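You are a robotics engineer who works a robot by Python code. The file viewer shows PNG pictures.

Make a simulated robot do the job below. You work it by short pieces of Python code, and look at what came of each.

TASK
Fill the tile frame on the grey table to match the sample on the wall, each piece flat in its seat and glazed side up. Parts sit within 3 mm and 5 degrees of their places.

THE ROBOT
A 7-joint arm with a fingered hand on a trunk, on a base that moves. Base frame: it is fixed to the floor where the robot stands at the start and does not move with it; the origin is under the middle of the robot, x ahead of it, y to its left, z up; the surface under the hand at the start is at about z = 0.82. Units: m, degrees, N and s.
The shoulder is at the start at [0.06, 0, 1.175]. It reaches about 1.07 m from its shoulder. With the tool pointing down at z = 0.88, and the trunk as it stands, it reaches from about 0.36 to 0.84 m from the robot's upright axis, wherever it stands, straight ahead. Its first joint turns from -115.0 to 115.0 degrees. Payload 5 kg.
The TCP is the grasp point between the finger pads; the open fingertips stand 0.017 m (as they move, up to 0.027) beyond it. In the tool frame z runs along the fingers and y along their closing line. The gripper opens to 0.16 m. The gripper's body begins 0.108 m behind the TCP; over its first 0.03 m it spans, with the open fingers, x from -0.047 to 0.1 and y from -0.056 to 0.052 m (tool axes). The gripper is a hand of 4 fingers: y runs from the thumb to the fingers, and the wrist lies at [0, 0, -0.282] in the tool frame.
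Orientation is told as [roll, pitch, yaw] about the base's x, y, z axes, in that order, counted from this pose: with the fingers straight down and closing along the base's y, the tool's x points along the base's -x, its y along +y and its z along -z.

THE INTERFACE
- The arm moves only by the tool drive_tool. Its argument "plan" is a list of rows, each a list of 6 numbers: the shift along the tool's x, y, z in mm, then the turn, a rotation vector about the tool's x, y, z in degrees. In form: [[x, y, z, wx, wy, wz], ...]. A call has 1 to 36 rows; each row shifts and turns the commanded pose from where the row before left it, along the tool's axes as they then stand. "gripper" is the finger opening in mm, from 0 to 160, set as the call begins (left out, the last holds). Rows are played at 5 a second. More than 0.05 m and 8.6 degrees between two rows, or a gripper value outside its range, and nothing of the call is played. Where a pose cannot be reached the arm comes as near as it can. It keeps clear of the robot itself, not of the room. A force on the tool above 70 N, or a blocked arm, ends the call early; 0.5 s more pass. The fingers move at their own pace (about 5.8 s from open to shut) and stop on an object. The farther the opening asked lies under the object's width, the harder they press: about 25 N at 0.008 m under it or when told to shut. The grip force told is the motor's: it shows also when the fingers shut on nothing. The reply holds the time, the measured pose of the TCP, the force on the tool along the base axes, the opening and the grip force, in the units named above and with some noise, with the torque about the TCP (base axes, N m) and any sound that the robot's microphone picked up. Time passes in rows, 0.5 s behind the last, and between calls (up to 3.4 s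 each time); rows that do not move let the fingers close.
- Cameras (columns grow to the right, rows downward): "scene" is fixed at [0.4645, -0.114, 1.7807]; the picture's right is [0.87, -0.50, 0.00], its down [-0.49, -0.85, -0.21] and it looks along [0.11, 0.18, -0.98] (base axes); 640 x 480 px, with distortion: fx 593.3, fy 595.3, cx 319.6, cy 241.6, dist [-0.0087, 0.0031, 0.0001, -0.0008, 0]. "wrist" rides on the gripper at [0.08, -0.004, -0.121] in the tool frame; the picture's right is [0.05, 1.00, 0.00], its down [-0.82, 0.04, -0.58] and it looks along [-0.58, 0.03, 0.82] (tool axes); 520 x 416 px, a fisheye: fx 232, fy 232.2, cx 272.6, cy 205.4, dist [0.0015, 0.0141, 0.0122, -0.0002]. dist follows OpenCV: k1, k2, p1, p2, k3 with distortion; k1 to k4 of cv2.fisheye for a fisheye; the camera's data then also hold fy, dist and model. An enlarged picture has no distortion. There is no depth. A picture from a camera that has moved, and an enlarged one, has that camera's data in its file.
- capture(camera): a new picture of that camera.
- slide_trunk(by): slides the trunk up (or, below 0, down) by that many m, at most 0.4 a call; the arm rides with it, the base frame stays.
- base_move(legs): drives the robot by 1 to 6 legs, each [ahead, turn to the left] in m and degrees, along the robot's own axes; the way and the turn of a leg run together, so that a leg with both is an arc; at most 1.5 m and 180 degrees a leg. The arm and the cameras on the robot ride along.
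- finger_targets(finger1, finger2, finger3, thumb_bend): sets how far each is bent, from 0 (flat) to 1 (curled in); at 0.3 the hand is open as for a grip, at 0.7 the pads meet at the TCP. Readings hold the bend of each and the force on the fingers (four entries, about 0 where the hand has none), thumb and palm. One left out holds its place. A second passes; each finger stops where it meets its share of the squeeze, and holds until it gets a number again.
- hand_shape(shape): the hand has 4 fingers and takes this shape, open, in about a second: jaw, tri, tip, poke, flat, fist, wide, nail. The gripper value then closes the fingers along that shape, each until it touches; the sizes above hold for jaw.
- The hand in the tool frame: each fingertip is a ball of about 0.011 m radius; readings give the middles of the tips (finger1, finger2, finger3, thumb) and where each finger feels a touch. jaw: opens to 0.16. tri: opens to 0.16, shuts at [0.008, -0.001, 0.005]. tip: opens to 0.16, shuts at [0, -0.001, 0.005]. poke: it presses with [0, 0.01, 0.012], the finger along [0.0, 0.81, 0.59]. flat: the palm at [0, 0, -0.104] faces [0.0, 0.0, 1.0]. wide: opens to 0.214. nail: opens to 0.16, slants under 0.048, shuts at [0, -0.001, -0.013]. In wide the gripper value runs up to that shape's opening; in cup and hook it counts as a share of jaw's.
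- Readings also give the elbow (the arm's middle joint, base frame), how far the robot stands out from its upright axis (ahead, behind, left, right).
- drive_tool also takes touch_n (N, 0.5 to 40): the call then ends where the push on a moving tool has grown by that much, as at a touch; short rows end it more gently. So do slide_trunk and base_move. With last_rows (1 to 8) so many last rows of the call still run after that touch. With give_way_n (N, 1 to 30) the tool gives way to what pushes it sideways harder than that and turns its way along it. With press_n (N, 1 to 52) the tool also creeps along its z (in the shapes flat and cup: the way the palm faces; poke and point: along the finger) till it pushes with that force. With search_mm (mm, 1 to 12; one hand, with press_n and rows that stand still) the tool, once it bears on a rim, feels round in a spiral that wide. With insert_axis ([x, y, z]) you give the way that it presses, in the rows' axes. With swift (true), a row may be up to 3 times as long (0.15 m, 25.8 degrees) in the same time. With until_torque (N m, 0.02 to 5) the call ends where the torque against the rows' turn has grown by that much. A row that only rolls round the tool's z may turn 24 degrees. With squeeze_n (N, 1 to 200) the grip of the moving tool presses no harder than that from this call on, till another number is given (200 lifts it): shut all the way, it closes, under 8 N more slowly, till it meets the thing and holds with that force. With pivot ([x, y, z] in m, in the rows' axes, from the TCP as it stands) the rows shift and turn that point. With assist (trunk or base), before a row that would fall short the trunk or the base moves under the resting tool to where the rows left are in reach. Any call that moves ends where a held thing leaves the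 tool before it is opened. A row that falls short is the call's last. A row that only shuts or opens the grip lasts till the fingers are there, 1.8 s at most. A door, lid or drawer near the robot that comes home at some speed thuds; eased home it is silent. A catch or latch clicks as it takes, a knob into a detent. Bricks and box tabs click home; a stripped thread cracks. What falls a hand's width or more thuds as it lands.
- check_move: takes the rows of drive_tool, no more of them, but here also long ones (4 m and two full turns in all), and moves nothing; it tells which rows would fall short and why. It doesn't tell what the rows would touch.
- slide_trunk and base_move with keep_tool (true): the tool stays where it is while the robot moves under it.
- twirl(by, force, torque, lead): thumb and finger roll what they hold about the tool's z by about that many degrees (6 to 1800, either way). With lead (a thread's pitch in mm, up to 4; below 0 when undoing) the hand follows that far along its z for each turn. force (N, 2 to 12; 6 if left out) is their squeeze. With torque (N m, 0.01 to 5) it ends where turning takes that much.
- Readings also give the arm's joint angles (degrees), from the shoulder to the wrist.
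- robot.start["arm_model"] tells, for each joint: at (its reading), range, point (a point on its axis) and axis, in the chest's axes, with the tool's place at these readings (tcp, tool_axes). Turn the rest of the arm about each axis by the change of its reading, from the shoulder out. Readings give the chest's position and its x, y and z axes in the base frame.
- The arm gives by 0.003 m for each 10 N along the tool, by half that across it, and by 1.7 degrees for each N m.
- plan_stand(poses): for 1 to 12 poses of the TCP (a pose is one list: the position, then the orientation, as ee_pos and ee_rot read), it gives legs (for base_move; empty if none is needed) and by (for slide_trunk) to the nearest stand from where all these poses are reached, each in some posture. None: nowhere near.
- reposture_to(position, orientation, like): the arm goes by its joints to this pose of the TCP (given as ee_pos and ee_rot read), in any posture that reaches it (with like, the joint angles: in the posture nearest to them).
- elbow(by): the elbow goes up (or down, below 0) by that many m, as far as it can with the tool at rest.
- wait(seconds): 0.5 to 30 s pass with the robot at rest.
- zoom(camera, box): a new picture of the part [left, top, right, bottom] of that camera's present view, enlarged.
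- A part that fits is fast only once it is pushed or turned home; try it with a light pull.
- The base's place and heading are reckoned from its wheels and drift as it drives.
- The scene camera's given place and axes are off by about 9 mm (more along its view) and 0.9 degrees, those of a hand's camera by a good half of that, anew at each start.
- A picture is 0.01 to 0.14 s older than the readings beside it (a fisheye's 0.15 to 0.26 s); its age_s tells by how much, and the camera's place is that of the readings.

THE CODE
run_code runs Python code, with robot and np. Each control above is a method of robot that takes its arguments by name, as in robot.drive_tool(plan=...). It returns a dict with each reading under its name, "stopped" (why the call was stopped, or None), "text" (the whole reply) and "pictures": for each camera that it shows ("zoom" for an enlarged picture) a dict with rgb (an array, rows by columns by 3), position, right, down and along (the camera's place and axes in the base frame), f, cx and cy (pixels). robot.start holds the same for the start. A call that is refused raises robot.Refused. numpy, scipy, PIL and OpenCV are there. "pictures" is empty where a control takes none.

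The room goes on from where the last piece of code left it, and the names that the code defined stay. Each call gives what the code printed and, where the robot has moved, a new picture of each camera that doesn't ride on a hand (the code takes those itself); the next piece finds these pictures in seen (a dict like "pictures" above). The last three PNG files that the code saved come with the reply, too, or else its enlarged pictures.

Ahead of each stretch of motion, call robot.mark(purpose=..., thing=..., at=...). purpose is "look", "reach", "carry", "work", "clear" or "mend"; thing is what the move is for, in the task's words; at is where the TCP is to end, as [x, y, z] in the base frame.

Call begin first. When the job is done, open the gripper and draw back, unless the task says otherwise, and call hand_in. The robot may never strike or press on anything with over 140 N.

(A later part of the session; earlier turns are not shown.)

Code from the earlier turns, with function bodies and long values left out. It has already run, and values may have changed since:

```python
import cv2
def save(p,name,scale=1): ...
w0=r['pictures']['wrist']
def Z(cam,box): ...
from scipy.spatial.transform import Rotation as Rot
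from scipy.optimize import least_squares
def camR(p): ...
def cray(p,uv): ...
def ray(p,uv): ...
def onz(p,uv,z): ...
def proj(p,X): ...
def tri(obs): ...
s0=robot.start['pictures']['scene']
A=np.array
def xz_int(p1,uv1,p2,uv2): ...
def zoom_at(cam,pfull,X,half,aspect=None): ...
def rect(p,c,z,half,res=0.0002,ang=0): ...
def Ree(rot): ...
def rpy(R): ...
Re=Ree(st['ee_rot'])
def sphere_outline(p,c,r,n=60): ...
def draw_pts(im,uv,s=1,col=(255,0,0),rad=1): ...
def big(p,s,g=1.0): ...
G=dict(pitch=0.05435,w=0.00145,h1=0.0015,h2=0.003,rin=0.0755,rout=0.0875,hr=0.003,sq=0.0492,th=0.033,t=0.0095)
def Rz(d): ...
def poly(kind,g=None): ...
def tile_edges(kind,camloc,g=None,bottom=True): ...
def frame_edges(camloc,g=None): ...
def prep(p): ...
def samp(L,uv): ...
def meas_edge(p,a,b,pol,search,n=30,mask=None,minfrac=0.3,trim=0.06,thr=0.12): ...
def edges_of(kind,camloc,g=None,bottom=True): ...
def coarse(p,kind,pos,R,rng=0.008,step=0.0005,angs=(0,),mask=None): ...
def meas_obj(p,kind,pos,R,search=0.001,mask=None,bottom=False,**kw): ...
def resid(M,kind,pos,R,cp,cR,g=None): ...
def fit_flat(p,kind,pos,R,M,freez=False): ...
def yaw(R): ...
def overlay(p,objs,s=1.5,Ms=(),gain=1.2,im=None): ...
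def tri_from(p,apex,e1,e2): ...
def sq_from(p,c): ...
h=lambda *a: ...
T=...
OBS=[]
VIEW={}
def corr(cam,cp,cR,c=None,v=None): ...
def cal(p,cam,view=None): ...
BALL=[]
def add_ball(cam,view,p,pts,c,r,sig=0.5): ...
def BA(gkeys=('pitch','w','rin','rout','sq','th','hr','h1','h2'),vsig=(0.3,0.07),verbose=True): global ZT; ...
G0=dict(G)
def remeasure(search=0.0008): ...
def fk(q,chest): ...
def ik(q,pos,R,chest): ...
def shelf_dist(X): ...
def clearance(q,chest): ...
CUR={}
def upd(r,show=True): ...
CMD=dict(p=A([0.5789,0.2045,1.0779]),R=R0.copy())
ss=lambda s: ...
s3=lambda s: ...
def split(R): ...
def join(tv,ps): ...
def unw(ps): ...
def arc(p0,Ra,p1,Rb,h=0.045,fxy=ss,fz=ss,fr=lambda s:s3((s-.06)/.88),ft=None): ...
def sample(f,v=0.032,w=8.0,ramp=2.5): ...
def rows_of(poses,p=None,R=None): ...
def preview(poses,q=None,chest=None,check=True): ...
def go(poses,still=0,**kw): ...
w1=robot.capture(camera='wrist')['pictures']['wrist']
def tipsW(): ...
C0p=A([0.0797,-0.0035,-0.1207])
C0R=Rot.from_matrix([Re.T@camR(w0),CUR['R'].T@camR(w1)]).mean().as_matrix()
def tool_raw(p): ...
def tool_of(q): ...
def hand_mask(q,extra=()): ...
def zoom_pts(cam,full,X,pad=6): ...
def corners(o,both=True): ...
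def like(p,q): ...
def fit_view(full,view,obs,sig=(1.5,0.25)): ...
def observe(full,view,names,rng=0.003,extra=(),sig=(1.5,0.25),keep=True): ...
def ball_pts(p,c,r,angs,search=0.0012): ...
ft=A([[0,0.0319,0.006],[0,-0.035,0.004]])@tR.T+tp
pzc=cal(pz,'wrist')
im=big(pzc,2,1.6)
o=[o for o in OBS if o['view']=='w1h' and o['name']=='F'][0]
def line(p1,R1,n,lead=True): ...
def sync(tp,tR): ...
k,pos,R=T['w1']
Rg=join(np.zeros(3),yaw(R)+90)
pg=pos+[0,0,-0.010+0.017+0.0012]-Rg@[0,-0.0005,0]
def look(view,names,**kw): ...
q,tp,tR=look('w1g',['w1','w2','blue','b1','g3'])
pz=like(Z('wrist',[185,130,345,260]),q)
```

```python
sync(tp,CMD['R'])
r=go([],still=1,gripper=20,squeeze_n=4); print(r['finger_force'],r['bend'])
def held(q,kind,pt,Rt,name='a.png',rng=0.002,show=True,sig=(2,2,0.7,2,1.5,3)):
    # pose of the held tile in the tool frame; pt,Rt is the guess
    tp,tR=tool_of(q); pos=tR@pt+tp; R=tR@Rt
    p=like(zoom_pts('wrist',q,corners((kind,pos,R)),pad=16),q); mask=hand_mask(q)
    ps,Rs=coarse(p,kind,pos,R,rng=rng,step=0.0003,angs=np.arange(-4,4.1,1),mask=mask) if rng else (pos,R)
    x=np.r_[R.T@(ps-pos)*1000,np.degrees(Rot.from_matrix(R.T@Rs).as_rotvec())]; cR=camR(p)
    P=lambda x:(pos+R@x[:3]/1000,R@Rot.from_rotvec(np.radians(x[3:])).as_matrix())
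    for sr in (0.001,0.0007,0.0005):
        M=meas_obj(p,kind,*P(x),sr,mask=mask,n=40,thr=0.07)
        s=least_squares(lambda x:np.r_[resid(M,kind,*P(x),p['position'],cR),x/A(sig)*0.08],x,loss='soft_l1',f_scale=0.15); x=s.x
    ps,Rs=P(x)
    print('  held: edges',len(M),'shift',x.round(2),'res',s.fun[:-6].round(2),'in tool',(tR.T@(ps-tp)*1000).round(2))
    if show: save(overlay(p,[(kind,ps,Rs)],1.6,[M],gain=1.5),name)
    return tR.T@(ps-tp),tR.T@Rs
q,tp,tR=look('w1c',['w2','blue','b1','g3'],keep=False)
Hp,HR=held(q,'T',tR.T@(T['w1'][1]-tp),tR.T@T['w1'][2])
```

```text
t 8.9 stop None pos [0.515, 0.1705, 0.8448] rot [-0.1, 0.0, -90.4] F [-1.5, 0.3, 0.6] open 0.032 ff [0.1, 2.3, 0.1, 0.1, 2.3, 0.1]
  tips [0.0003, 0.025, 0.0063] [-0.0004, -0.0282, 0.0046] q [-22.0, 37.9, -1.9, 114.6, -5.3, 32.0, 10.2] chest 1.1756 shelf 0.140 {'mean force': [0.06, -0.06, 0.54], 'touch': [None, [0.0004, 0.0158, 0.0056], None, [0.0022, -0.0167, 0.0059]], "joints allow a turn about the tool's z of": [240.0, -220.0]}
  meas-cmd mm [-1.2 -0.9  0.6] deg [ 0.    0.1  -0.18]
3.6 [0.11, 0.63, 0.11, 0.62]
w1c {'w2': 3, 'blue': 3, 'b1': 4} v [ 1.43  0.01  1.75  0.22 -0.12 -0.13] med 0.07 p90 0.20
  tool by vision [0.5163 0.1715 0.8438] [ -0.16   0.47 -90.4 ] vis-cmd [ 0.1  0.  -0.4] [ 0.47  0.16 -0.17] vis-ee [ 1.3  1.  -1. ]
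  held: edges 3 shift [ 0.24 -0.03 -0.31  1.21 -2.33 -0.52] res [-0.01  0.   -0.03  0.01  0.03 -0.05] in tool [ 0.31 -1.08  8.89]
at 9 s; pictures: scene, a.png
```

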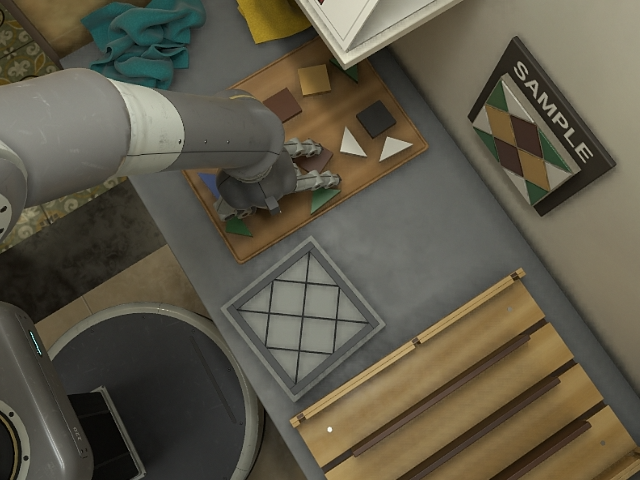

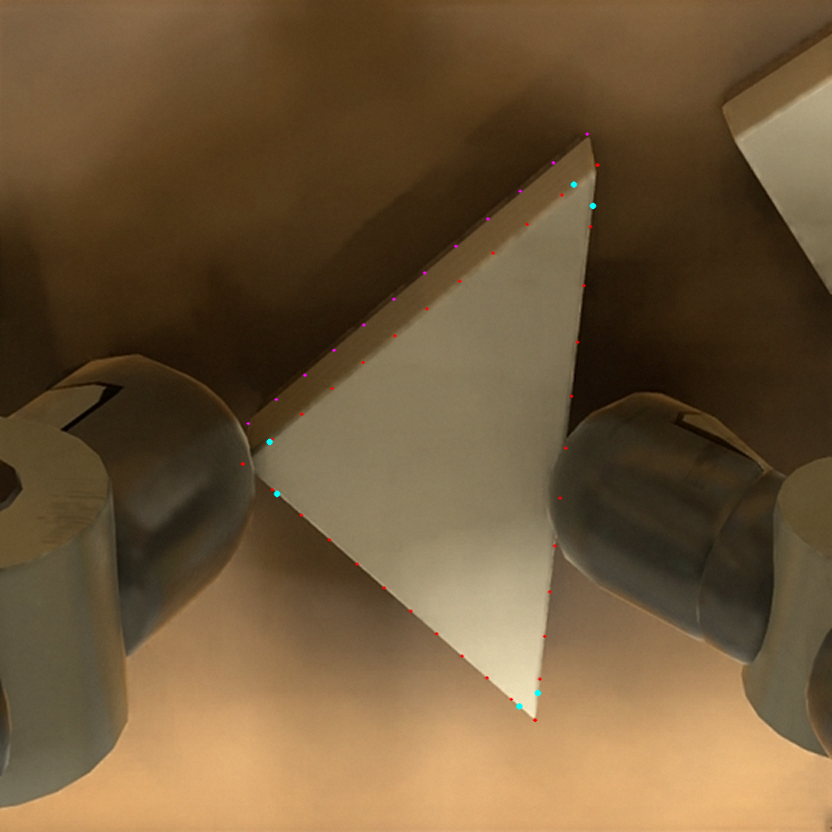

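```python
def seat(name):
    _,fp,fR=T['F']; q=G['pitch']/np.sqrt(2); ang={'N':0,'W':90,'S':180,'E':-90}; d={'n':A([1,0,0]),'w':A([0,1,0]),'s':A([-1,0,0]),'e':A([0,-1,0])}
    n=d[name[0].lower()]
    if len(name)==1: return fp+fR@(n*q)+[0,0,0.010],fR@Rz(45)
    c=(G['rin']-q-G['w']*2**.5-G['th'])/(1+2**.5)
    return fp+fR@(n*(G['rin']-c-G['th']/2)+d[name[1]]*q)+[0,0,0.010],fR@Rz(ang[name[0]]+180)
Hp,HR=held(q,'T',tR.T@(T['w1'][1]-tp),tR.T@T['w1'][2],sig=(2,2,0.1,0.1,0.1,3),show=False)
Hp0,HR0=Hp,HR; qc=like(Z('wrist',[215,140,325,255]),q)
sp,sR=seat('Ws'); Rp=sR@HR.T; pp=sp-Rp@Hp; print(pp,rpy(Rp))
robot.mark(purpose='carry',thing='white triangle tile',at=[float(x) for x in pp+[0,0,0.003]])
sync(tp,CMD['R'])
r=go(line(CMD['p']+[0,0,0.014],CMD['R'],3)); print(r['finger_force'])
q,tp,tR=look('w1l',['w2','blue','b1','g3'],keep=False)
Hp,HR=held(q,'T',Hp0,HR0,sig=(1,2,0.5,0.5,0.7,3))
ql=like(Z('wrist',[215,140,325,255]),q); save(np.hstack([big(qc,1.3,1.5),big(ql,1.3,1.5)]),'b.png')
```

```text
held: edges 3 shift [ 0.37 -0.1   0.01  0.02 -0.03 -0.2 ] res [ 0.03 -0.   -0.1   0.12  0.29 -0.21] in tool [ 0.39 -1.22  8.57]
[0.4315 0.0242 0.8525] [-0.129   0.4912  9.7157]
t 10.0 stop None pos [0.5157, 0.1688, 0.857] rot [0.0, 0.0, -90.4] F [0.8, 0.3, -0.5] open 0.0307 ff [0.0, 2.7, 0.0, 0.1, 2.5, 0.0]
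  tips [0.0002, 0.0239, 0.0058] [-0.0004, -0.0282, 0.0046] q [-22.0, 36.2, -2.0, 114.9, -5.8, 33.5, 9.8] chest 1.1756 shelf 0.137 {'touch': [None, [0.0, 0.0152, 0.0073], None, [0.0014, -0.0185, 0.0072]], "joints allow a turn about the tool's z of": [250.0, -220.0]}
  meas-cmd mm [-0.6 -2.7 -0.8] deg [ 0.    0.   -0.18]
3.9
w1l {'w2': 3, 'blue': 3, 'b1': 4} v [ 1.48  0.31 -0.77  0.22  0.05  0.03] med 0.08 p90 0.19
  tool by vision [0.5158 0.1708 0.8571] [ -0.11   0.43 -90.42] vis-cmd [-0.5 -0.7 -0.7] [ 0.43  0.1  -0.2 ] vis-ee [0.1 2.  0.1]
  held: edges 3 shift [ 0.17 -0.54  0.04 -0.03 -1.26 -0.32] res [ 0.02 -0.02 -0.05  0.04  0.07 -0.07] in tool [ 0.93 -1.39  8.53]
at 10 s; pictures: scene, a.png, b.png
```

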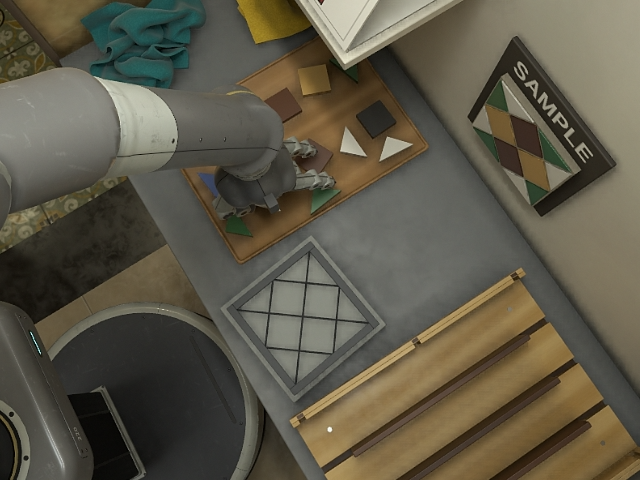

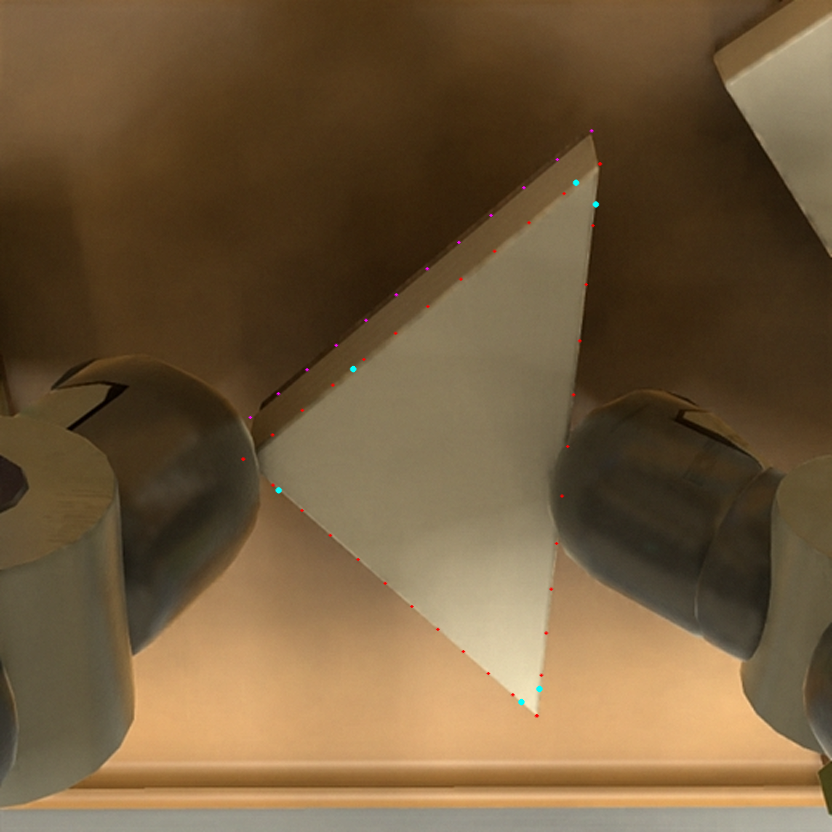

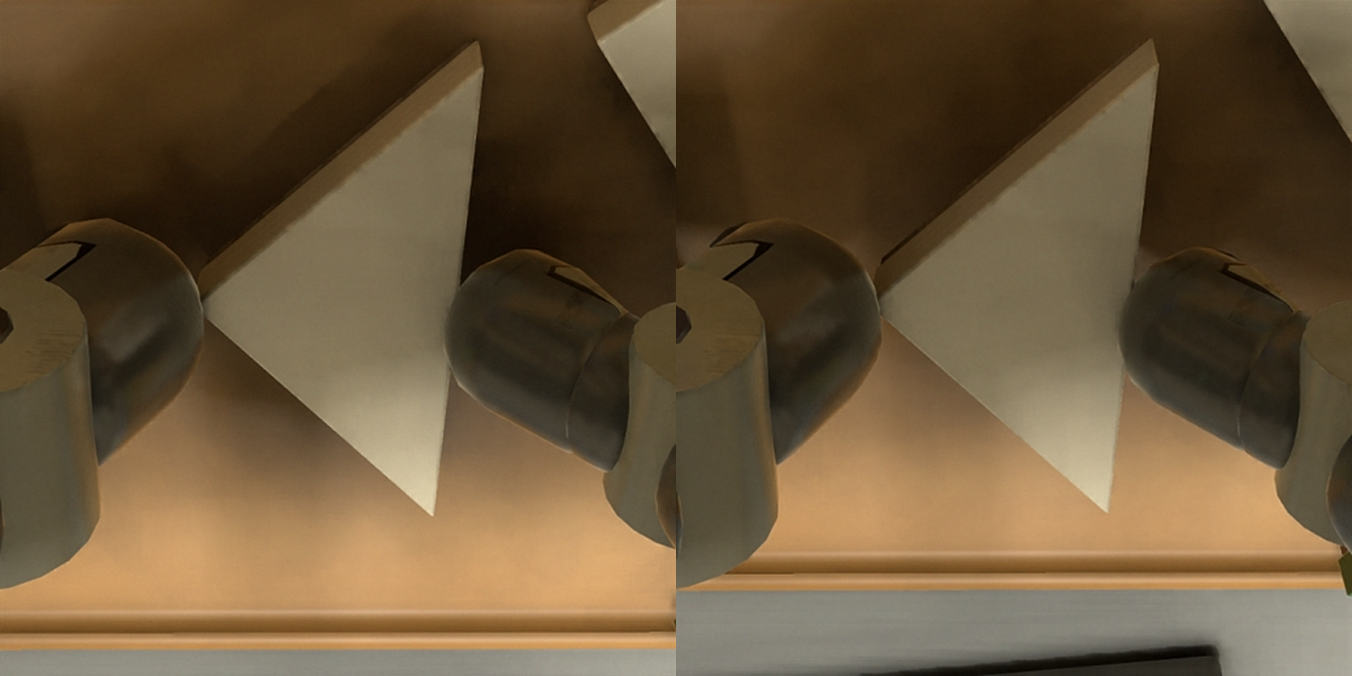

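```python
sync(tp,CMD['R'])
path=sample(arc(CMD['p'],CMD['R'],pp+[0,0,0.012],Rp,h=0.022),ramp=2); preview(path)
r=go(path); print(r['finger_force'])
def held_hull(tp,tR,kind,Hp,HR,grow=1.12):
    P=poly(kind)*grow; return (np.r_[P,P-[0,0,0.011]]@HR.T+Hp)@tR.T+tp
def look_held(view,names,kind,extra=(),**kw):
    w=robot.capture(camera='wrist')['pictures']['wrist']; tp,tR=tool_of(cal(w,'wrist'))
    return look(view,names,extra=[held_hull(tp,tR,kind,Hp,HR)]+list(extra),**kw)
q,tp,tR=look_held('w1p',['F','g1','g2','blue','w2'],'T')
Hp,HR=held(q,'T',Hp0,HR0,sig=(2,0.7,1,0.5,0.7,3))
qh=like(Z('wrist',[215,140,325,255]),q); save(np.hstack([big(ql,1.3,1.5),big(qh,1.3,1.5)]),'b.png')
```

```text
15 rows; shelf min 0.136 end 0.254 q [ 14.  28.  19. 134. -32.  25. -79.]
every row is in reach
fingertips at the last pose, as now bent (base frame): [[0.383, 0.122, 0.866], [0.427, 0.047, 0.859], [0.443, 0.133, 0.865], [0.435, -0.005, 0.861]]
t 13.5 stop None pos [0.4314, 0.0228, 0.8648] rot [-0.2, 0.5, 9.5] F [-0.1, -1.0, -0.6] open 0.0307 ff [0.0, 2.6, 0.0, 0.1, 2.5, 0.1]
  tips [0.0002, 0.0239, 0.0058] [-0.0004, -0.0282, 0.0046] q [14.2, 27.7, 19.3, 134.3, -32.0, 25.2, -78.8] chest 1.1757 shelf 0.254 {'touch': [None, [0.0009, 0.0154, 0.0067], None, [0.0024, -0.0176, 0.0069]], "joints allow a turn about the tool's z of": [360.0, -120.0]}
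  meas-cmd mm [-0.1 -1.4  0.3] deg [-0.07 -0.   -0.22]
3.5
w1p {'F': 33, 'g2': 3} v [ 0.35  0.19 -0.59  0.17  0.    0.05] med 0.05 p90 0.25
  tool by vision [0.4313 0.023  0.8649] [-0.23  0.8   9.48] vis-cmd [-0.2 -1.1  0.3] [-0.15  0.29 -0.23] vis-ee [-0.1  0.2  0.1]
  held: edges 3 shift [ 0.17 -0.74  0.36  0.04 -0.55 -0.12] res [ 0.03 -0.01 -0.01  0.04  0.04 -0.01] in tool [ 1.13 -1.38  8.21]
at 13 s; pictures: scene, a.png, b.png
```

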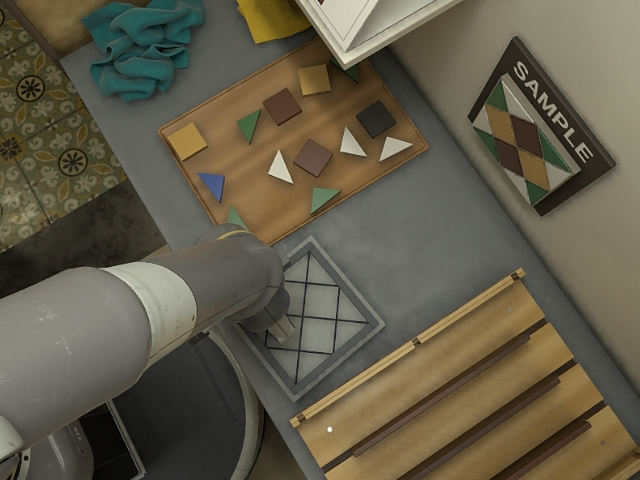

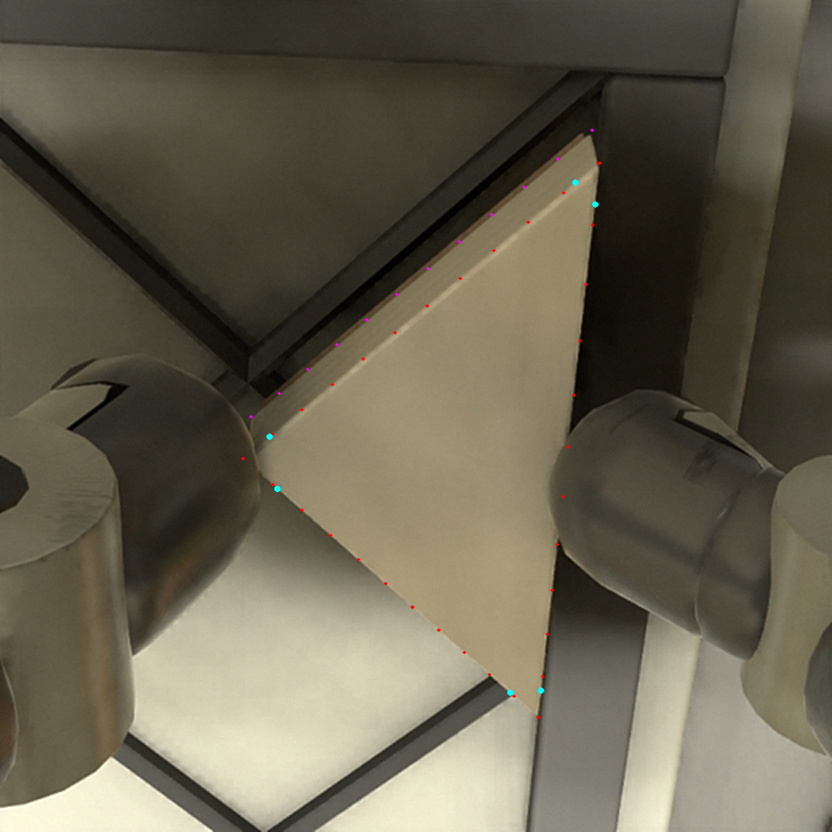

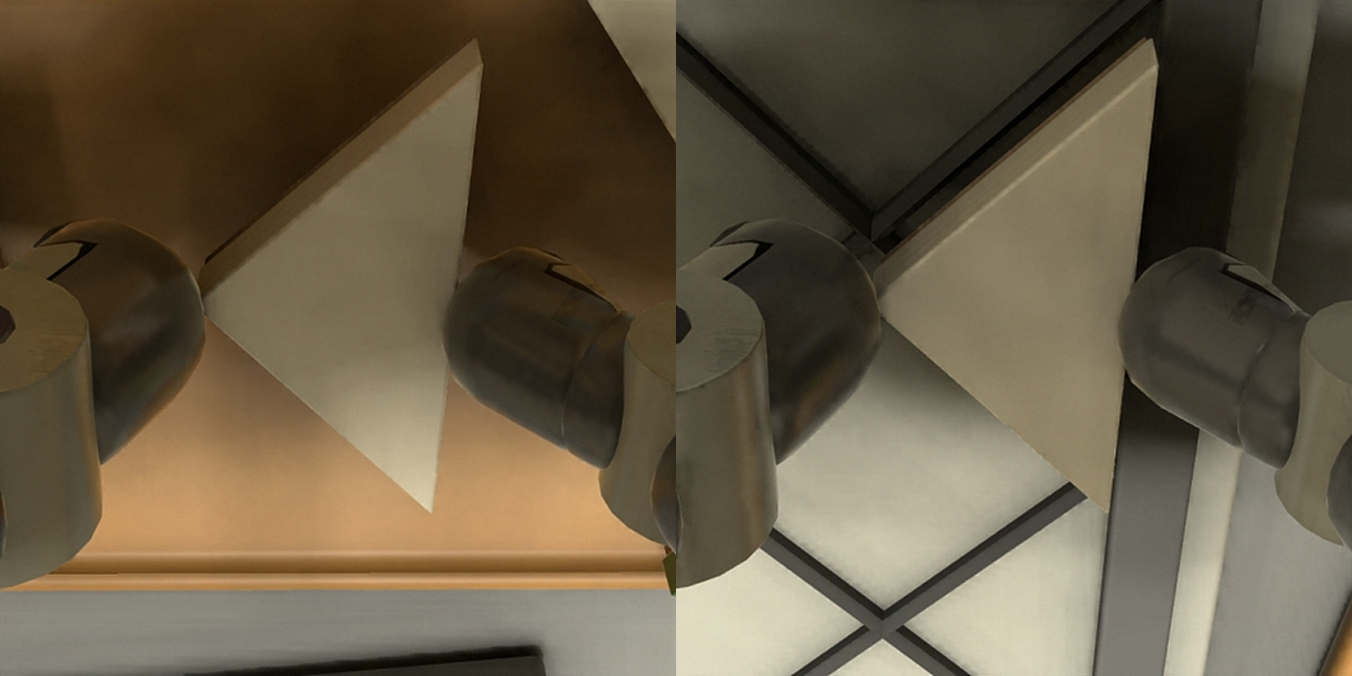

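```python
def scene_obj(n,o=None,rng=0.002,keep=False,angs=(-1,0,1),mask=None):
    k,pos,R=o or T[n]; p=zoom_pts('scene',cal(s0,'scene'),corners((k,pos,R)),pad=12); prep(p); pc=cal(p,'scene')
    ps,Rs=coarse(pc,k,pos,R,rng=rng,step=0.0004,angs=angs,mask=mask)
    for sr in (0.0008,0.0005):
        M=meas_obj(pc,k,ps,Rs,sr,mask=mask,thr=0.08); ps,Rs,res=fit_flat(pc,k,ps,Rs,M)
    if keep: OBS.append(dict(cam='scene',view='scene0',name=n,kind=k,M=M,cp=A(p['position']),cR=camR(p),p=p))
    print('  scene',n,len(M),'d mm',((ps-pos)*1000).round(2),'dyaw %.2f'%yaw(Rs@R.T)); return ps,Rs,pc,M
for n in ('b1','b2','o2'): scene_obj(n,keep=True)
BA(vsig=(0.8,0.1))
def recal(q,view):
    p=dict(q); cp,cR=q['raw']; p.update(position=cp,right=cR[:,0],down=cR[:,1],along=cR[:,2]); return cal(p,'wrist',view)
q=recal(q,'w1p'); tp,tR=tool_of(q); print(tp,rpy(tR))
HR0=join(np.zeros(3),0).T@Rz(-90)
Hp,HR=held(q,'T',A([0.0005,-0.0013,0.0086]),HR0,sig=(2,0.7,0.3,0.5,0.5,3),show=False)
def seat_err(name,tp,tR):
    sp,sR=seat(name); pos=tR@Hp+tp; R=tR@HR; rv=np.degrees(Rot.from_matrix(sR.T@R).as_rotvec())
    if len(name)==1:
        kk=round(yaw(sR.T@R)/90); rv=np.degrees(Rot.from_matrix(sR.T@R@Rz(-90*kk)).as_rotvec())
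    print('  vs seat',name,(sR.T@(pos-sp)*1000).round(2),'deg',rv.round(2)); return sR.T@(pos-sp),rv
def place_target(name,tp,tR,dz,bias=0.0004):
    sp,sR=seat(name); R=tR@HR; dy=yaw(sR@R.T)
    if len(name)==1: dy=(dy+45)%90-45; bias=0
    R1=Rz(dy)@tR; return sp+sR@[bias,0,dz]-R1@Hp,R1
seat_err('Ws',tp,tR); sync(tp,tR)
p1,R1=place_target('Ws',tp,tR,0.0048); r=go(line(p1,R1,4))
q,tp,tR=look_held('w1q',['F'],'T'); Hp,HR=held(q,'T',Hp,HR,sig=(2,0.7,0.3,0.5,0.5,3)); seat_err('Ws',tp,tR)
```

```text
scene b1 4 d mm [ 0.13 -0.25  0.  ] dyaw -0.03
  scene b2 4 d mm [0.12 0.11 0.  ] dyaw 0.05
  scene o2 4 d mm [ 0.23 -0.07  0.  ] dyaw -0.02
med |res| mm 0.052563191970357484 90% 0.15534438595954472
wrist [  2.97  -0.79 -12.26  -0.03  -0.33  -0.05] +- [0.29 0.19 0.48 0.06 0.1  0.11]
scene [ 0.82 -2.48  1.82 -0.31 -0.34 -0.23] +- [1.04 1.03 2.01 0.06 0.06 0.13]
z [835.77 834.38] +- [0.69 0.7 ]
g [53.61  1.46 74.36 86.46 49.36 32.84  4.31  1.83  4.12] +- [0.13 0.02 0.18 0.21 0.12 0.09 0.08 0.1  0.05]
[0.4314 0.0233 0.8651] [-0.2142  0.6872  9.5159]
  held: edges 3 shift [ 0.08 -0.52  0.25  0.33 -0.28 -0.05] res [0.06 0.   0.01 0.08 0.06 0.02] in tool [ 1.02 -1.38  8.35]
  vs seat Ws [ 1.31 -1.09 12.38] deg [-0.36 -0.49 -0.29]
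t 14.6 stop None pos [0.43, 0.0247, 0.8587] rot [-0.2, 0.6, 9.9] F [0.2, 0.5, 5.8] open 0.0314 ff [0.0, 9.1, 0.0, 0.0, 3.3, 0.0]
  tips [-0.0002, 0.0241, 0.0049] [-0.0004, -0.0282, 0.0046] q [13.4, 28.7, 18.6, 134.3, -32.5, 24.0, -78.0] chest 1.1758 shelf 0.255 {'touch': [None, [-0.002, 0.0189, 0.0126], None, [0.0015, -0.0175, 0.0067]], "joints allow a turn about the tool's z of": [360.0, -120.0]}
  meas-cmd mm [-2.4  0.3  1.2] deg [ 0.03 -0.08  0.09]
w1q {'F': 32} v [ 0.24 -0.05 -1.07  0.03  0.09  0.04] med 0.04 p90 0.17
  tool by vision [0.4304 0.0253 0.8591] [-0.17  0.58  9.95] vis-cmd [-2.   0.9  1.6] [ 0.06 -0.1   0.15] vis-ee [0.4 0.6 0.4]
  held: edges 3 shift [ 0.2  -0.03  0.25  0.52  0.25 -0.21] res [0.02 0.03 0.06 0.02 0.01 0.05] in tool [ 1.05 -1.58  8.1 ]
  vs seat Ws [-0.63 -1.83  6.67] deg [ 0.27 -0.2  -0.06]
at 15 s; pictures: scene, a.png
```

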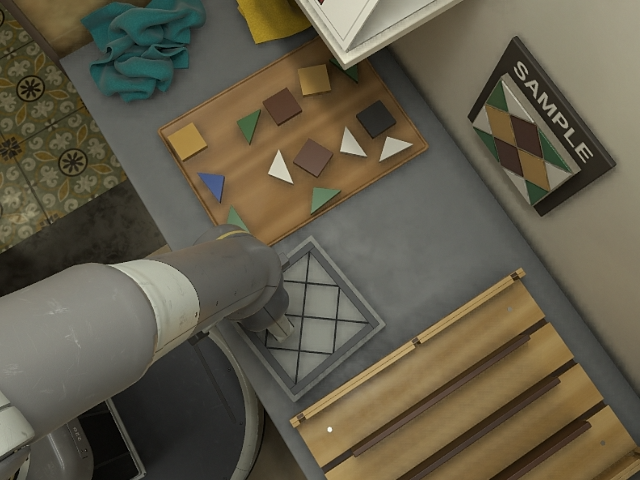

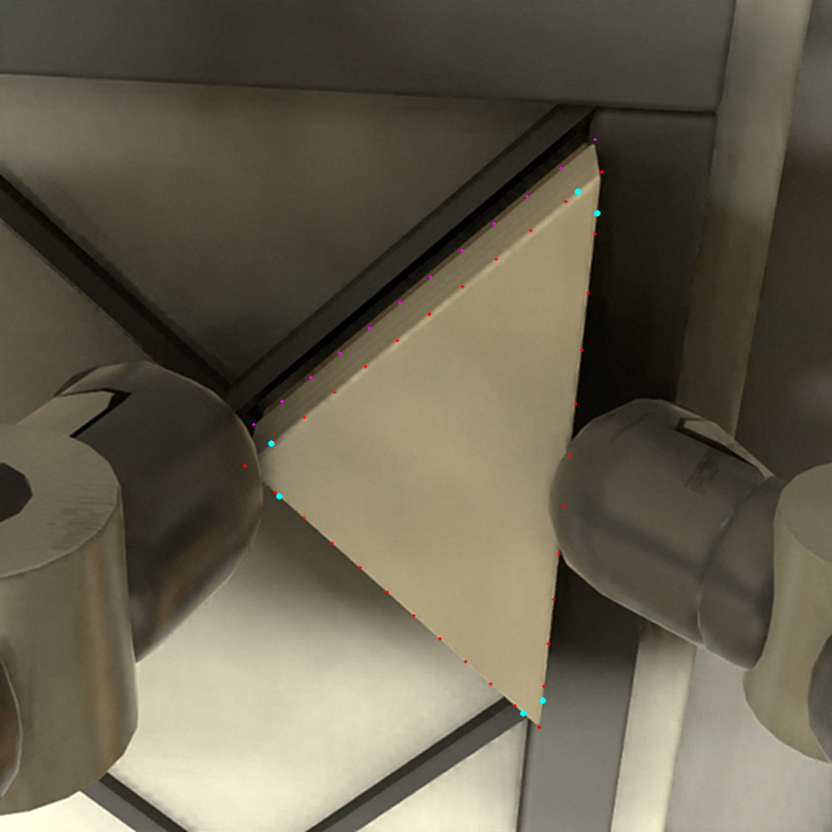

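```python
print(CUR['wrist_torque'])
p2,R2=place_target('Ws',tp,tR,0.0066); d=p2-tp; print(d)
r=go(line(CMD['p']+[d[0]*.6,d[1]*.6,0.0018],CMD['R'],2))
q,tp,tR=look_held('w1r',['F'],'T',keep=False); Hp,HR=held(q,'T',A([0.0005,-0.0013,0.0086]),HR0,sig=(2,0.7,0.3,0.5,0.5,3)); seat_err('Ws',tp,tR)
```

```text
[0.11, 0.0, -0.02]
[ 0.002  -0.0007 -0.0001]
t 15.1 stop None pos [0.4308, 0.0241, 0.8572] rot [-0.2, 0.7, 9.9] F [-0.7, 1.5, 1.3] open 0.0313 ff [0.1, 5.3, 0.1, 0.0, 2.6, 0.0]
  tips [-0.0003, 0.0238, 0.0062] [-0.0004, -0.0282, 0.0046] q [13.6, 28.6, 18.8, 134.2, -32.5, 24.3, -78.2] chest 1.1756 shelf 0.254 {'touch': [None, [-0.0025, 0.0188, 0.0121], None, [0.0017, -0.0184, 0.0065]], "joints allow a turn about the tool's z of": [360.0, -120.0]}
  meas-cmd mm [-2.7  0.2 -2.1] deg [0.01 0.02 0.09]
w1r {'F': 32} v [ 2.5  -0.42 -0.68 -0.01  0.19  0.02] med 0.04 p90 0.16
  tool by vision [0.4305 0.0254 0.8589] [-0.04  0.64 10.01] vis-cmd [-3.1  1.5 -0.4] [ 0.18 -0.02  0.21] vis-ee [-0.3  1.3  1.7]
  held: edges 3 shift [ 0.45 -0.45  0.27  0.86  0.33 -0.32] res [0.02 0.04 0.07 0.03 0.01 0.06] in tool [ 0.95 -1.75  8.33]
  vs seat Ws [-0.58 -1.58  6.23] deg [ 0.22  0.28 -0.07]
at 15 s; pictures: scene, a.png
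```

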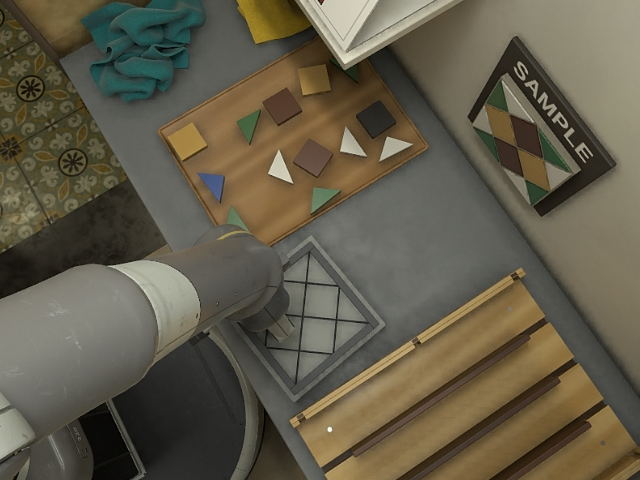

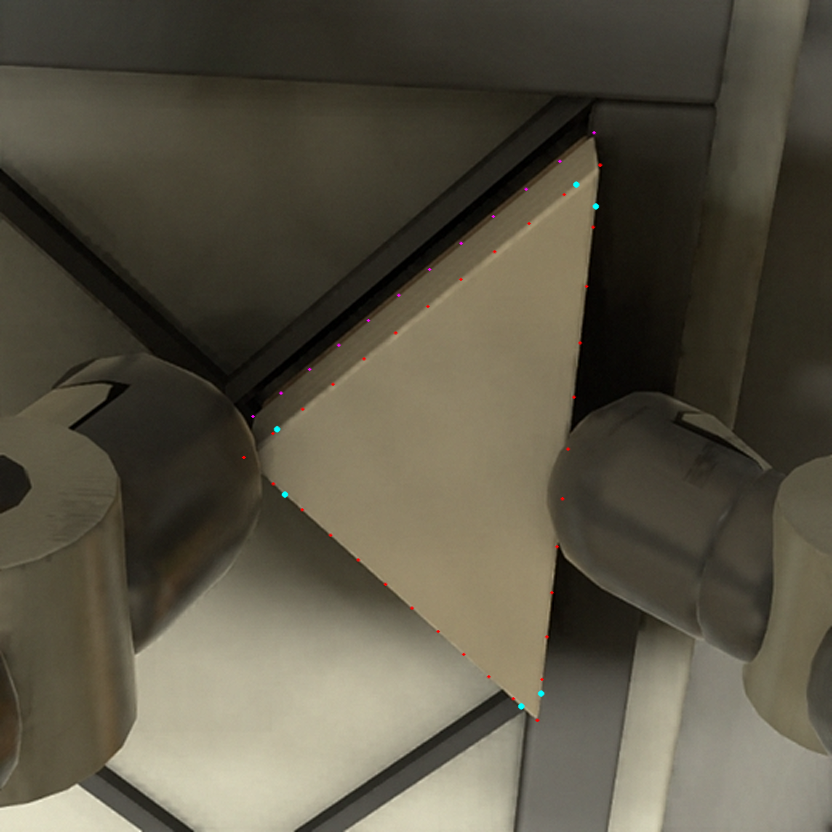

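```python
print(q['age_s'],q['raw'][0]); print(r['text'])
q,tp,tR=look_held('w1s',['F'],'T',keep=False); Hp,HR=held(q,'T',A([0.0005,-0.0013,0.0086]),HR0,sig=(2,0.7,0.3,0.5,0.5,3)); seat_err('Ws',tp,tR); print(q['age_s'],q['raw'][0])
print(robot.check_move(plan=[[0,0,0,0,0,0]]))
```

```text
0.188 [0.3552 0.0061 0.9802]
t: 15.1
ee_pos: [0.4308, 0.0241, 0.8572]
ee_rot: [-0.2, 0.7, 9.9]
wrist_force: [-0.7, 1.5, 1.3]
wrist_torque: [0.03, 0.03, 0.05]
opening: 0.0313
finger_force: 4.5
shape: tip
bend: [0.18, 0.63, 0.18, 0.62]
finger forces: [0.1, 5.3, 0.1, 0.0, 2.6, 0.0]
fingertips: [[0.0303, 0.1055, -0.0009], [-0.0003, 0.0238, 0.0062], [-0.0295, 0.1056, -0.0018], [-0.0004, -0.0282, 0.0046]]
touch: [-, [-0.0025, 0.0188, 0.0121], -, [0.0017, -0.0184, 0.0065]]
joint angles: [13.6, 28.6, 18.8, 134.2, -32.5, 24.3, -78.2]
elbow: [0.2747, -0.0369, 1.4956]
joints allow a turn about the tool's z of: [360.0, -120.0]
trunk travel left (down, up): [-0.784, 0.206]
robot x, y, heading: [-0.0008, 0.0027, 0.2]
stands out: [0.495, 0.302, 0.345, 0.345]
chest position: [0.0, 0.0007, 1.1756]
chest axes: [[1.0, 0.0, 0.0], [0.0, 1.0, 0.0], [0.0, 0.0, 1.0]]
w1s {'F': 32} v [ 2.47 -0.41 -0.7  -0.01  0.19  0.03] med 0.04 p90 0.16
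  tool by vision [0.4305 0.0254 0.8589] [-0.03  0.64 10.02] vis-cmd [-3.1  1.4 -0.4] [ 0.19 -0.01  0.21] vis-ee [-0.3  1.3  1.7]
  held: edges 3 shift [ 0.45 -0.45  0.27  0.87  0.33 -0.32] res [0.02 0.05 0.07 0.03 0.01 0.06] in tool [ 0.95 -1.75  8.33]
  vs seat Ws [-0.58 -1.59  6.24] deg [ 0.22  0.29 -0.07]
0.188 [0.3552 0.0061 0.9802]
{'stopped': None, 'text': 'every row is in reach\nfingertips at the last pose, as now bent (base frame): [[0.385, 0.123, 0.86], [0.429, 0.047, 0.853], [0.444, 0.133, 0.859], [0.438, -0.004, 0.855]]', 'every row is in reach': '', 'fingertips at the last pose, as now bent (base frame)': [[0.385, 0.123, 0.86], [0.429, 0.047, 0.853], [0.444, 0.133, 0.859], [0.438, -0.004, 0.855]], 'pictures': {}}
at 15 s; pictures: scene, a.png
```

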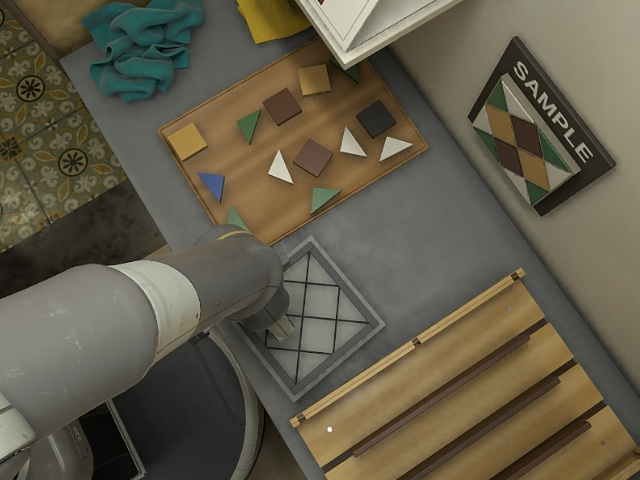

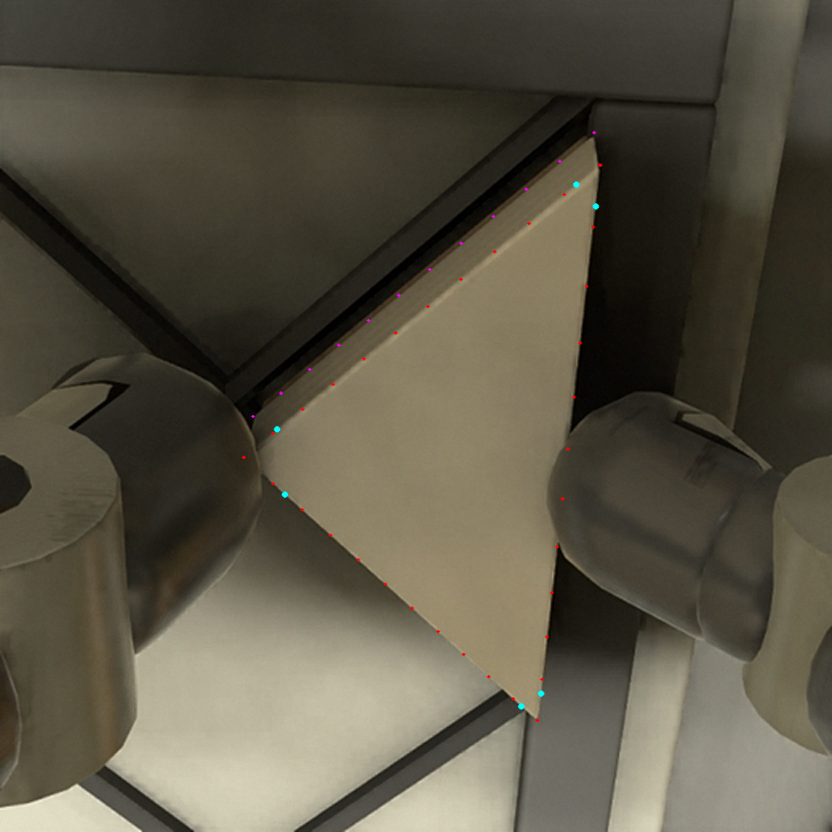

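```python
r=upd(robot.wait(seconds=0.5))
q,tp,tR=look_held('w1t',['F'],'T',keep=False); Hp,HR=held(q,'T',A([0.0005,-0.0013,0.0086]),HR0,sig=(2,0.7,0.3,0.5,0.5,3)); seat_err('Ws',tp,tR); print(q['age_s'],q['raw'][0])
```

```text
t 15.6 stop None pos [0.431, 0.0241, 0.8573] rot [-0.3, 0.6, 9.9] F [-0.8, 0.0, 1.9] open 0.0313 ff [0.0, 4.5, 0.0, 0.1, 2.6, 0.0]
  tips [-0.0003, 0.0238, 0.0062] [-0.0004, -0.0282, 0.0046] q [13.5, 28.6, 18.7, 134.2, -32.5, 24.3, -78.1] chest 1.1756 shelf 0.254 {'mean force': [-0.61, 0.27, 1.43], 'touch': [None, [-0.0021, 0.0177, 0.0117], None, [0.002, -0.0173, 0.0071]]}
w1t {'F': 32} v [ 2.06  0.06 -0.64 -0.    0.16  0.02] med 0.04 p90 0.16
  tool by vision [0.431  0.0249 0.8593] [-0.13  0.64  9.98] vis-cmd [-2.5  1.  -0.1] [ 0.09 -0.04  0.18] vis-ee [0.  0.8 2. ]
  held: edges 3 shift [ 0.34 -0.5   0.23  0.72  0.15 -0.26] res [0.03 0.03 0.05 0.04 0.03 0.04] in tool [ 1.   -1.64  8.37]
  vs seat Ws [-0.13 -1.17  6.53] deg [ 0.09  0.02 -0.04]
0.162 [0.3552 0.0062 0.9803]
at 16 s; pictures: scene, a.png
```

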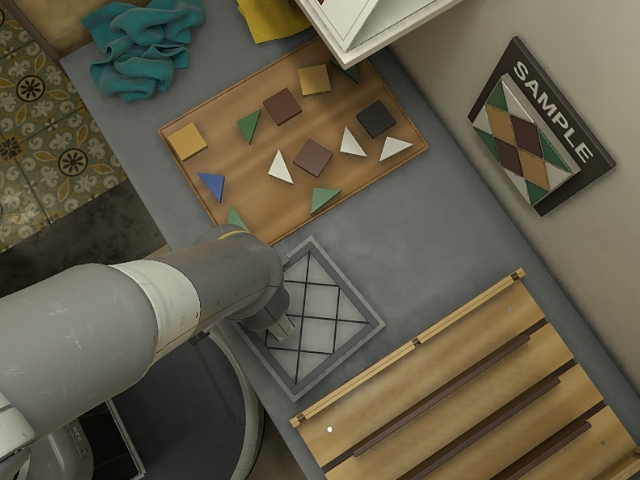

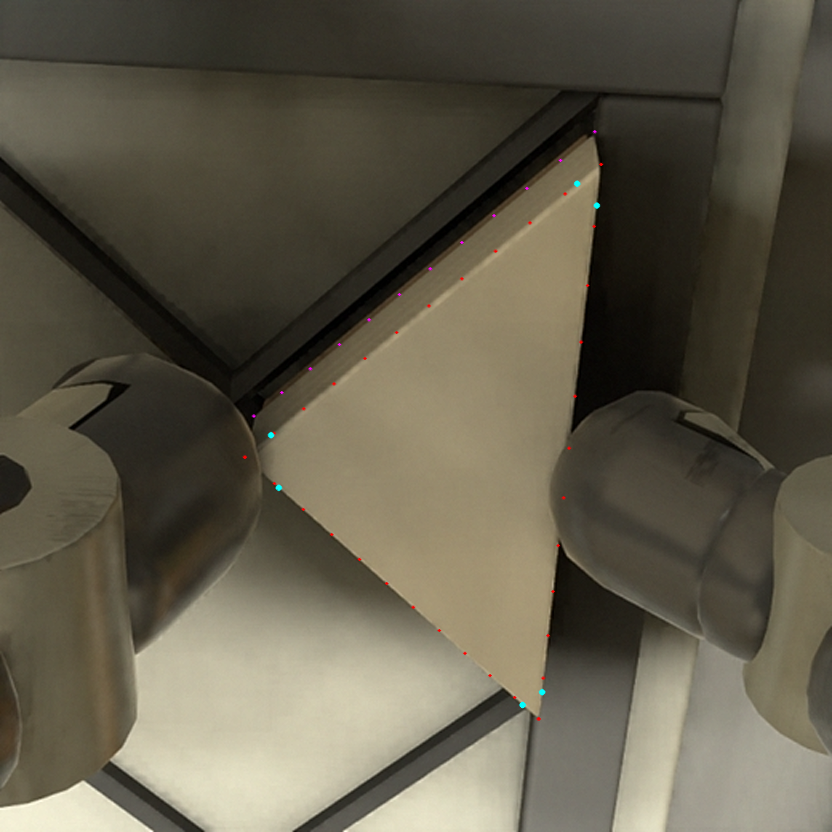

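```python
r=go(line(CMD['p']+[0.0009,-0.0002,0.0005],CMD['R'],1),still=3)
q,tp,tR=look_held('w1u',['F'],'T'); Hp,HR=held(q,'T',A([0.0005,-0.0013,0.0086]),HR0,sig=(2,0.7,0.3,0.5,0.5,3)); seat_err('Ws',tp,tR); print(q['age_s'],q['raw'][0])
```

```text
t 16.5 stop None pos [0.4333, 0.0236, 0.8599] rot [-0.3, 0.6, 9.9] F [-0.1, -0.4, 0.4] open 0.0307 ff [0.0, 3.2, 0.0, 0.0, 2.5, 0.1]
  tips [-0.0003, 0.0238, 0.0062] [-0.0004, -0.0282, 0.0046] q [13.4, 28.7, 18.7, 134.0, -32.6, 24.5, -78.2] chest 1.1756 shelf 0.253 {'mean force': [-0.38, 0.09, 0.51], 'touch': [None, [-0.001, 0.0171, 0.0093], None, [0.0015, -0.0173, 0.0071]], "joints allow a turn about the tool's z of": [360.0, -120.0]}
  meas-cmd mm [-1.1 -0.1  0.1] deg [-0.07 -0.1   0.09]
w1u {'F': 32} v [ 1.27 -0.23 -0.98  0.05  0.03 -0.05] med 0.04 p90 0.14
  tool by vision [0.433  0.0249 0.8596] [-0.19  0.63  9.96] vis-cmd [-1.4  1.1 -0.2] [ 0.03 -0.06  0.16] vis-ee [-0.3  1.3 -0.3]
  held: edges 3 shift [ 0.31 -0.57  0.21  0.6   0.03 -0.23] res [0.03 0.03 0.03 0.05 0.04 0.03] in tool [ 1.07 -1.61  8.39]
  vs seat Ws [0.24 0.73 6.84] deg [-0.03 -0.16 -0.03]
0.182 [0.3574 0.0072 0.9805]
at 17 s; pictures: scene, a.png
```

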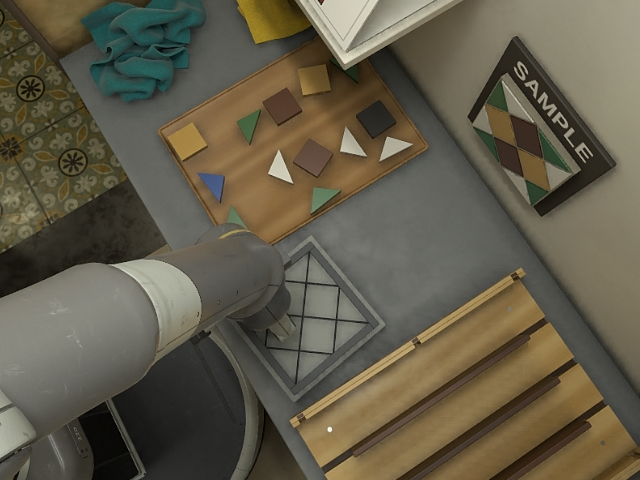

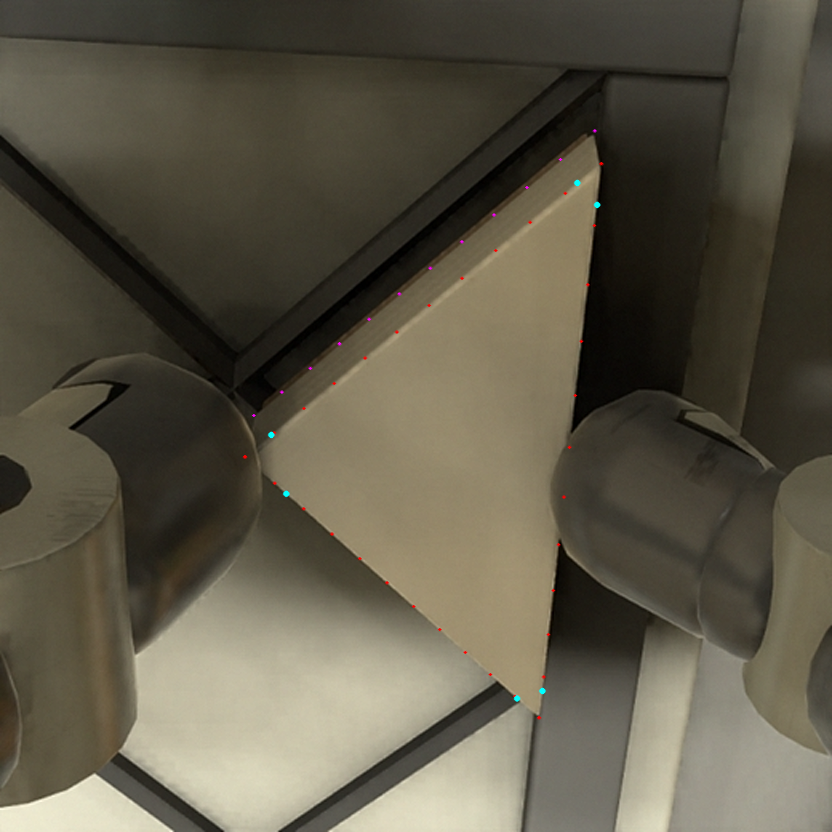

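```python
robot.mark(purpose='clear',thing='white triangle tile',at=[float(x) for x in tp])
r=go([],still=3,gripper=42)
TH=0.012
def seat(name):
    _,fp,fR=T['F']; q=G['pitch']/np.sqrt(2); ang={'N':0,'W':90,'S':180,'E':-90}; d={'n':A([1,0,0]),'w':A([0,1,0]),'s':A([-1,0,0]),'e':A([0,-1,0])}
    n=d[name[0].lower()]
    if len(name)==1: return fp+fR@(n*q)+[0,0,TH],fR@Rz(45)
    c=(G['rin']-q-G['w']*2**.5-G['th'])/(1+2**.5)
    return fp+fR@(n*(G['rin']-c-G['th']/2)+d[name[1]]*q)+[0,0,TH],fR@Rz(ang[name[0]]+180)
PLACED=[]
def placed_hulls(): 
    return [held_hull(np.zeros(3),np.eye(3),'T' if len(n)==2 else 'S',*seat(n),grow=1.06) for n in PLACED]
def check_seated(name,view):
    global Hp,HR
    if name not in PLACED: PLACED.append(name)
    q,tp,tR=look(view,['F'],extra=placed_hulls(),keep=False); sp,sR=seat(name)
    Hp,HR=held(q,'T' if len(name)==2 else 'S',tR.T@(sp-tp),tR.T@sR,sig=(2,2,2,1.5,1.5,3),rng=0.003); seat_err(name,tp,tR); return q,tp,tR
q,tp,tR=check_seated('Ws','w1v')
```

```text
t 18.4 stop None pos [0.4332, 0.0236, 0.8599] rot [-0.3, 0.6, 9.9] F [0.0, -0.6, 0.9] open 0.0425 ff [0.0, 0.0, 0.0, 0.0, 0.0, 0.1]
  tips [0.0003, 0.0323, 0.0053] [-0.0003, -0.0343, 0.004] q [13.4, 28.7, 18.7, 134.0, -32.6, 24.5, -78.2] chest 1.1756 shelf 0.253 {'mean force': [-0.08, 0.06, 0.34], "joints allow a turn about the tool's z of": [360.0, -120.0]}
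  meas-cmd mm [-1.2 -0.1  0.1] deg [-0.07 -0.1   0.09]
w1v {'F': 33} v [ 1.21 -0.29 -1.06  0.06  0.03 -0.02] med 0.05 p90 0.18
  tool by vision [0.4328 0.0248 0.8596] [-0.19  0.66  9.95] vis-cmd [-1.6  1.  -0.2] [ 0.03 -0.03  0.14] vis-ee [-0.4  1.2 -0.3]
  held: edges 3 shift [ 0.03 -0.26  0.71  0.07  0.05 -0.3 ] res [0. 0. 0. 0. 0. 0.] in tool [ 1.76 -1.32 12.51]
  vs seat Ws [ 0.03 -0.26  0.71] deg [ 0.07  0.05 -0.3 ]
at 18 s; pictures: scene, a.png
```

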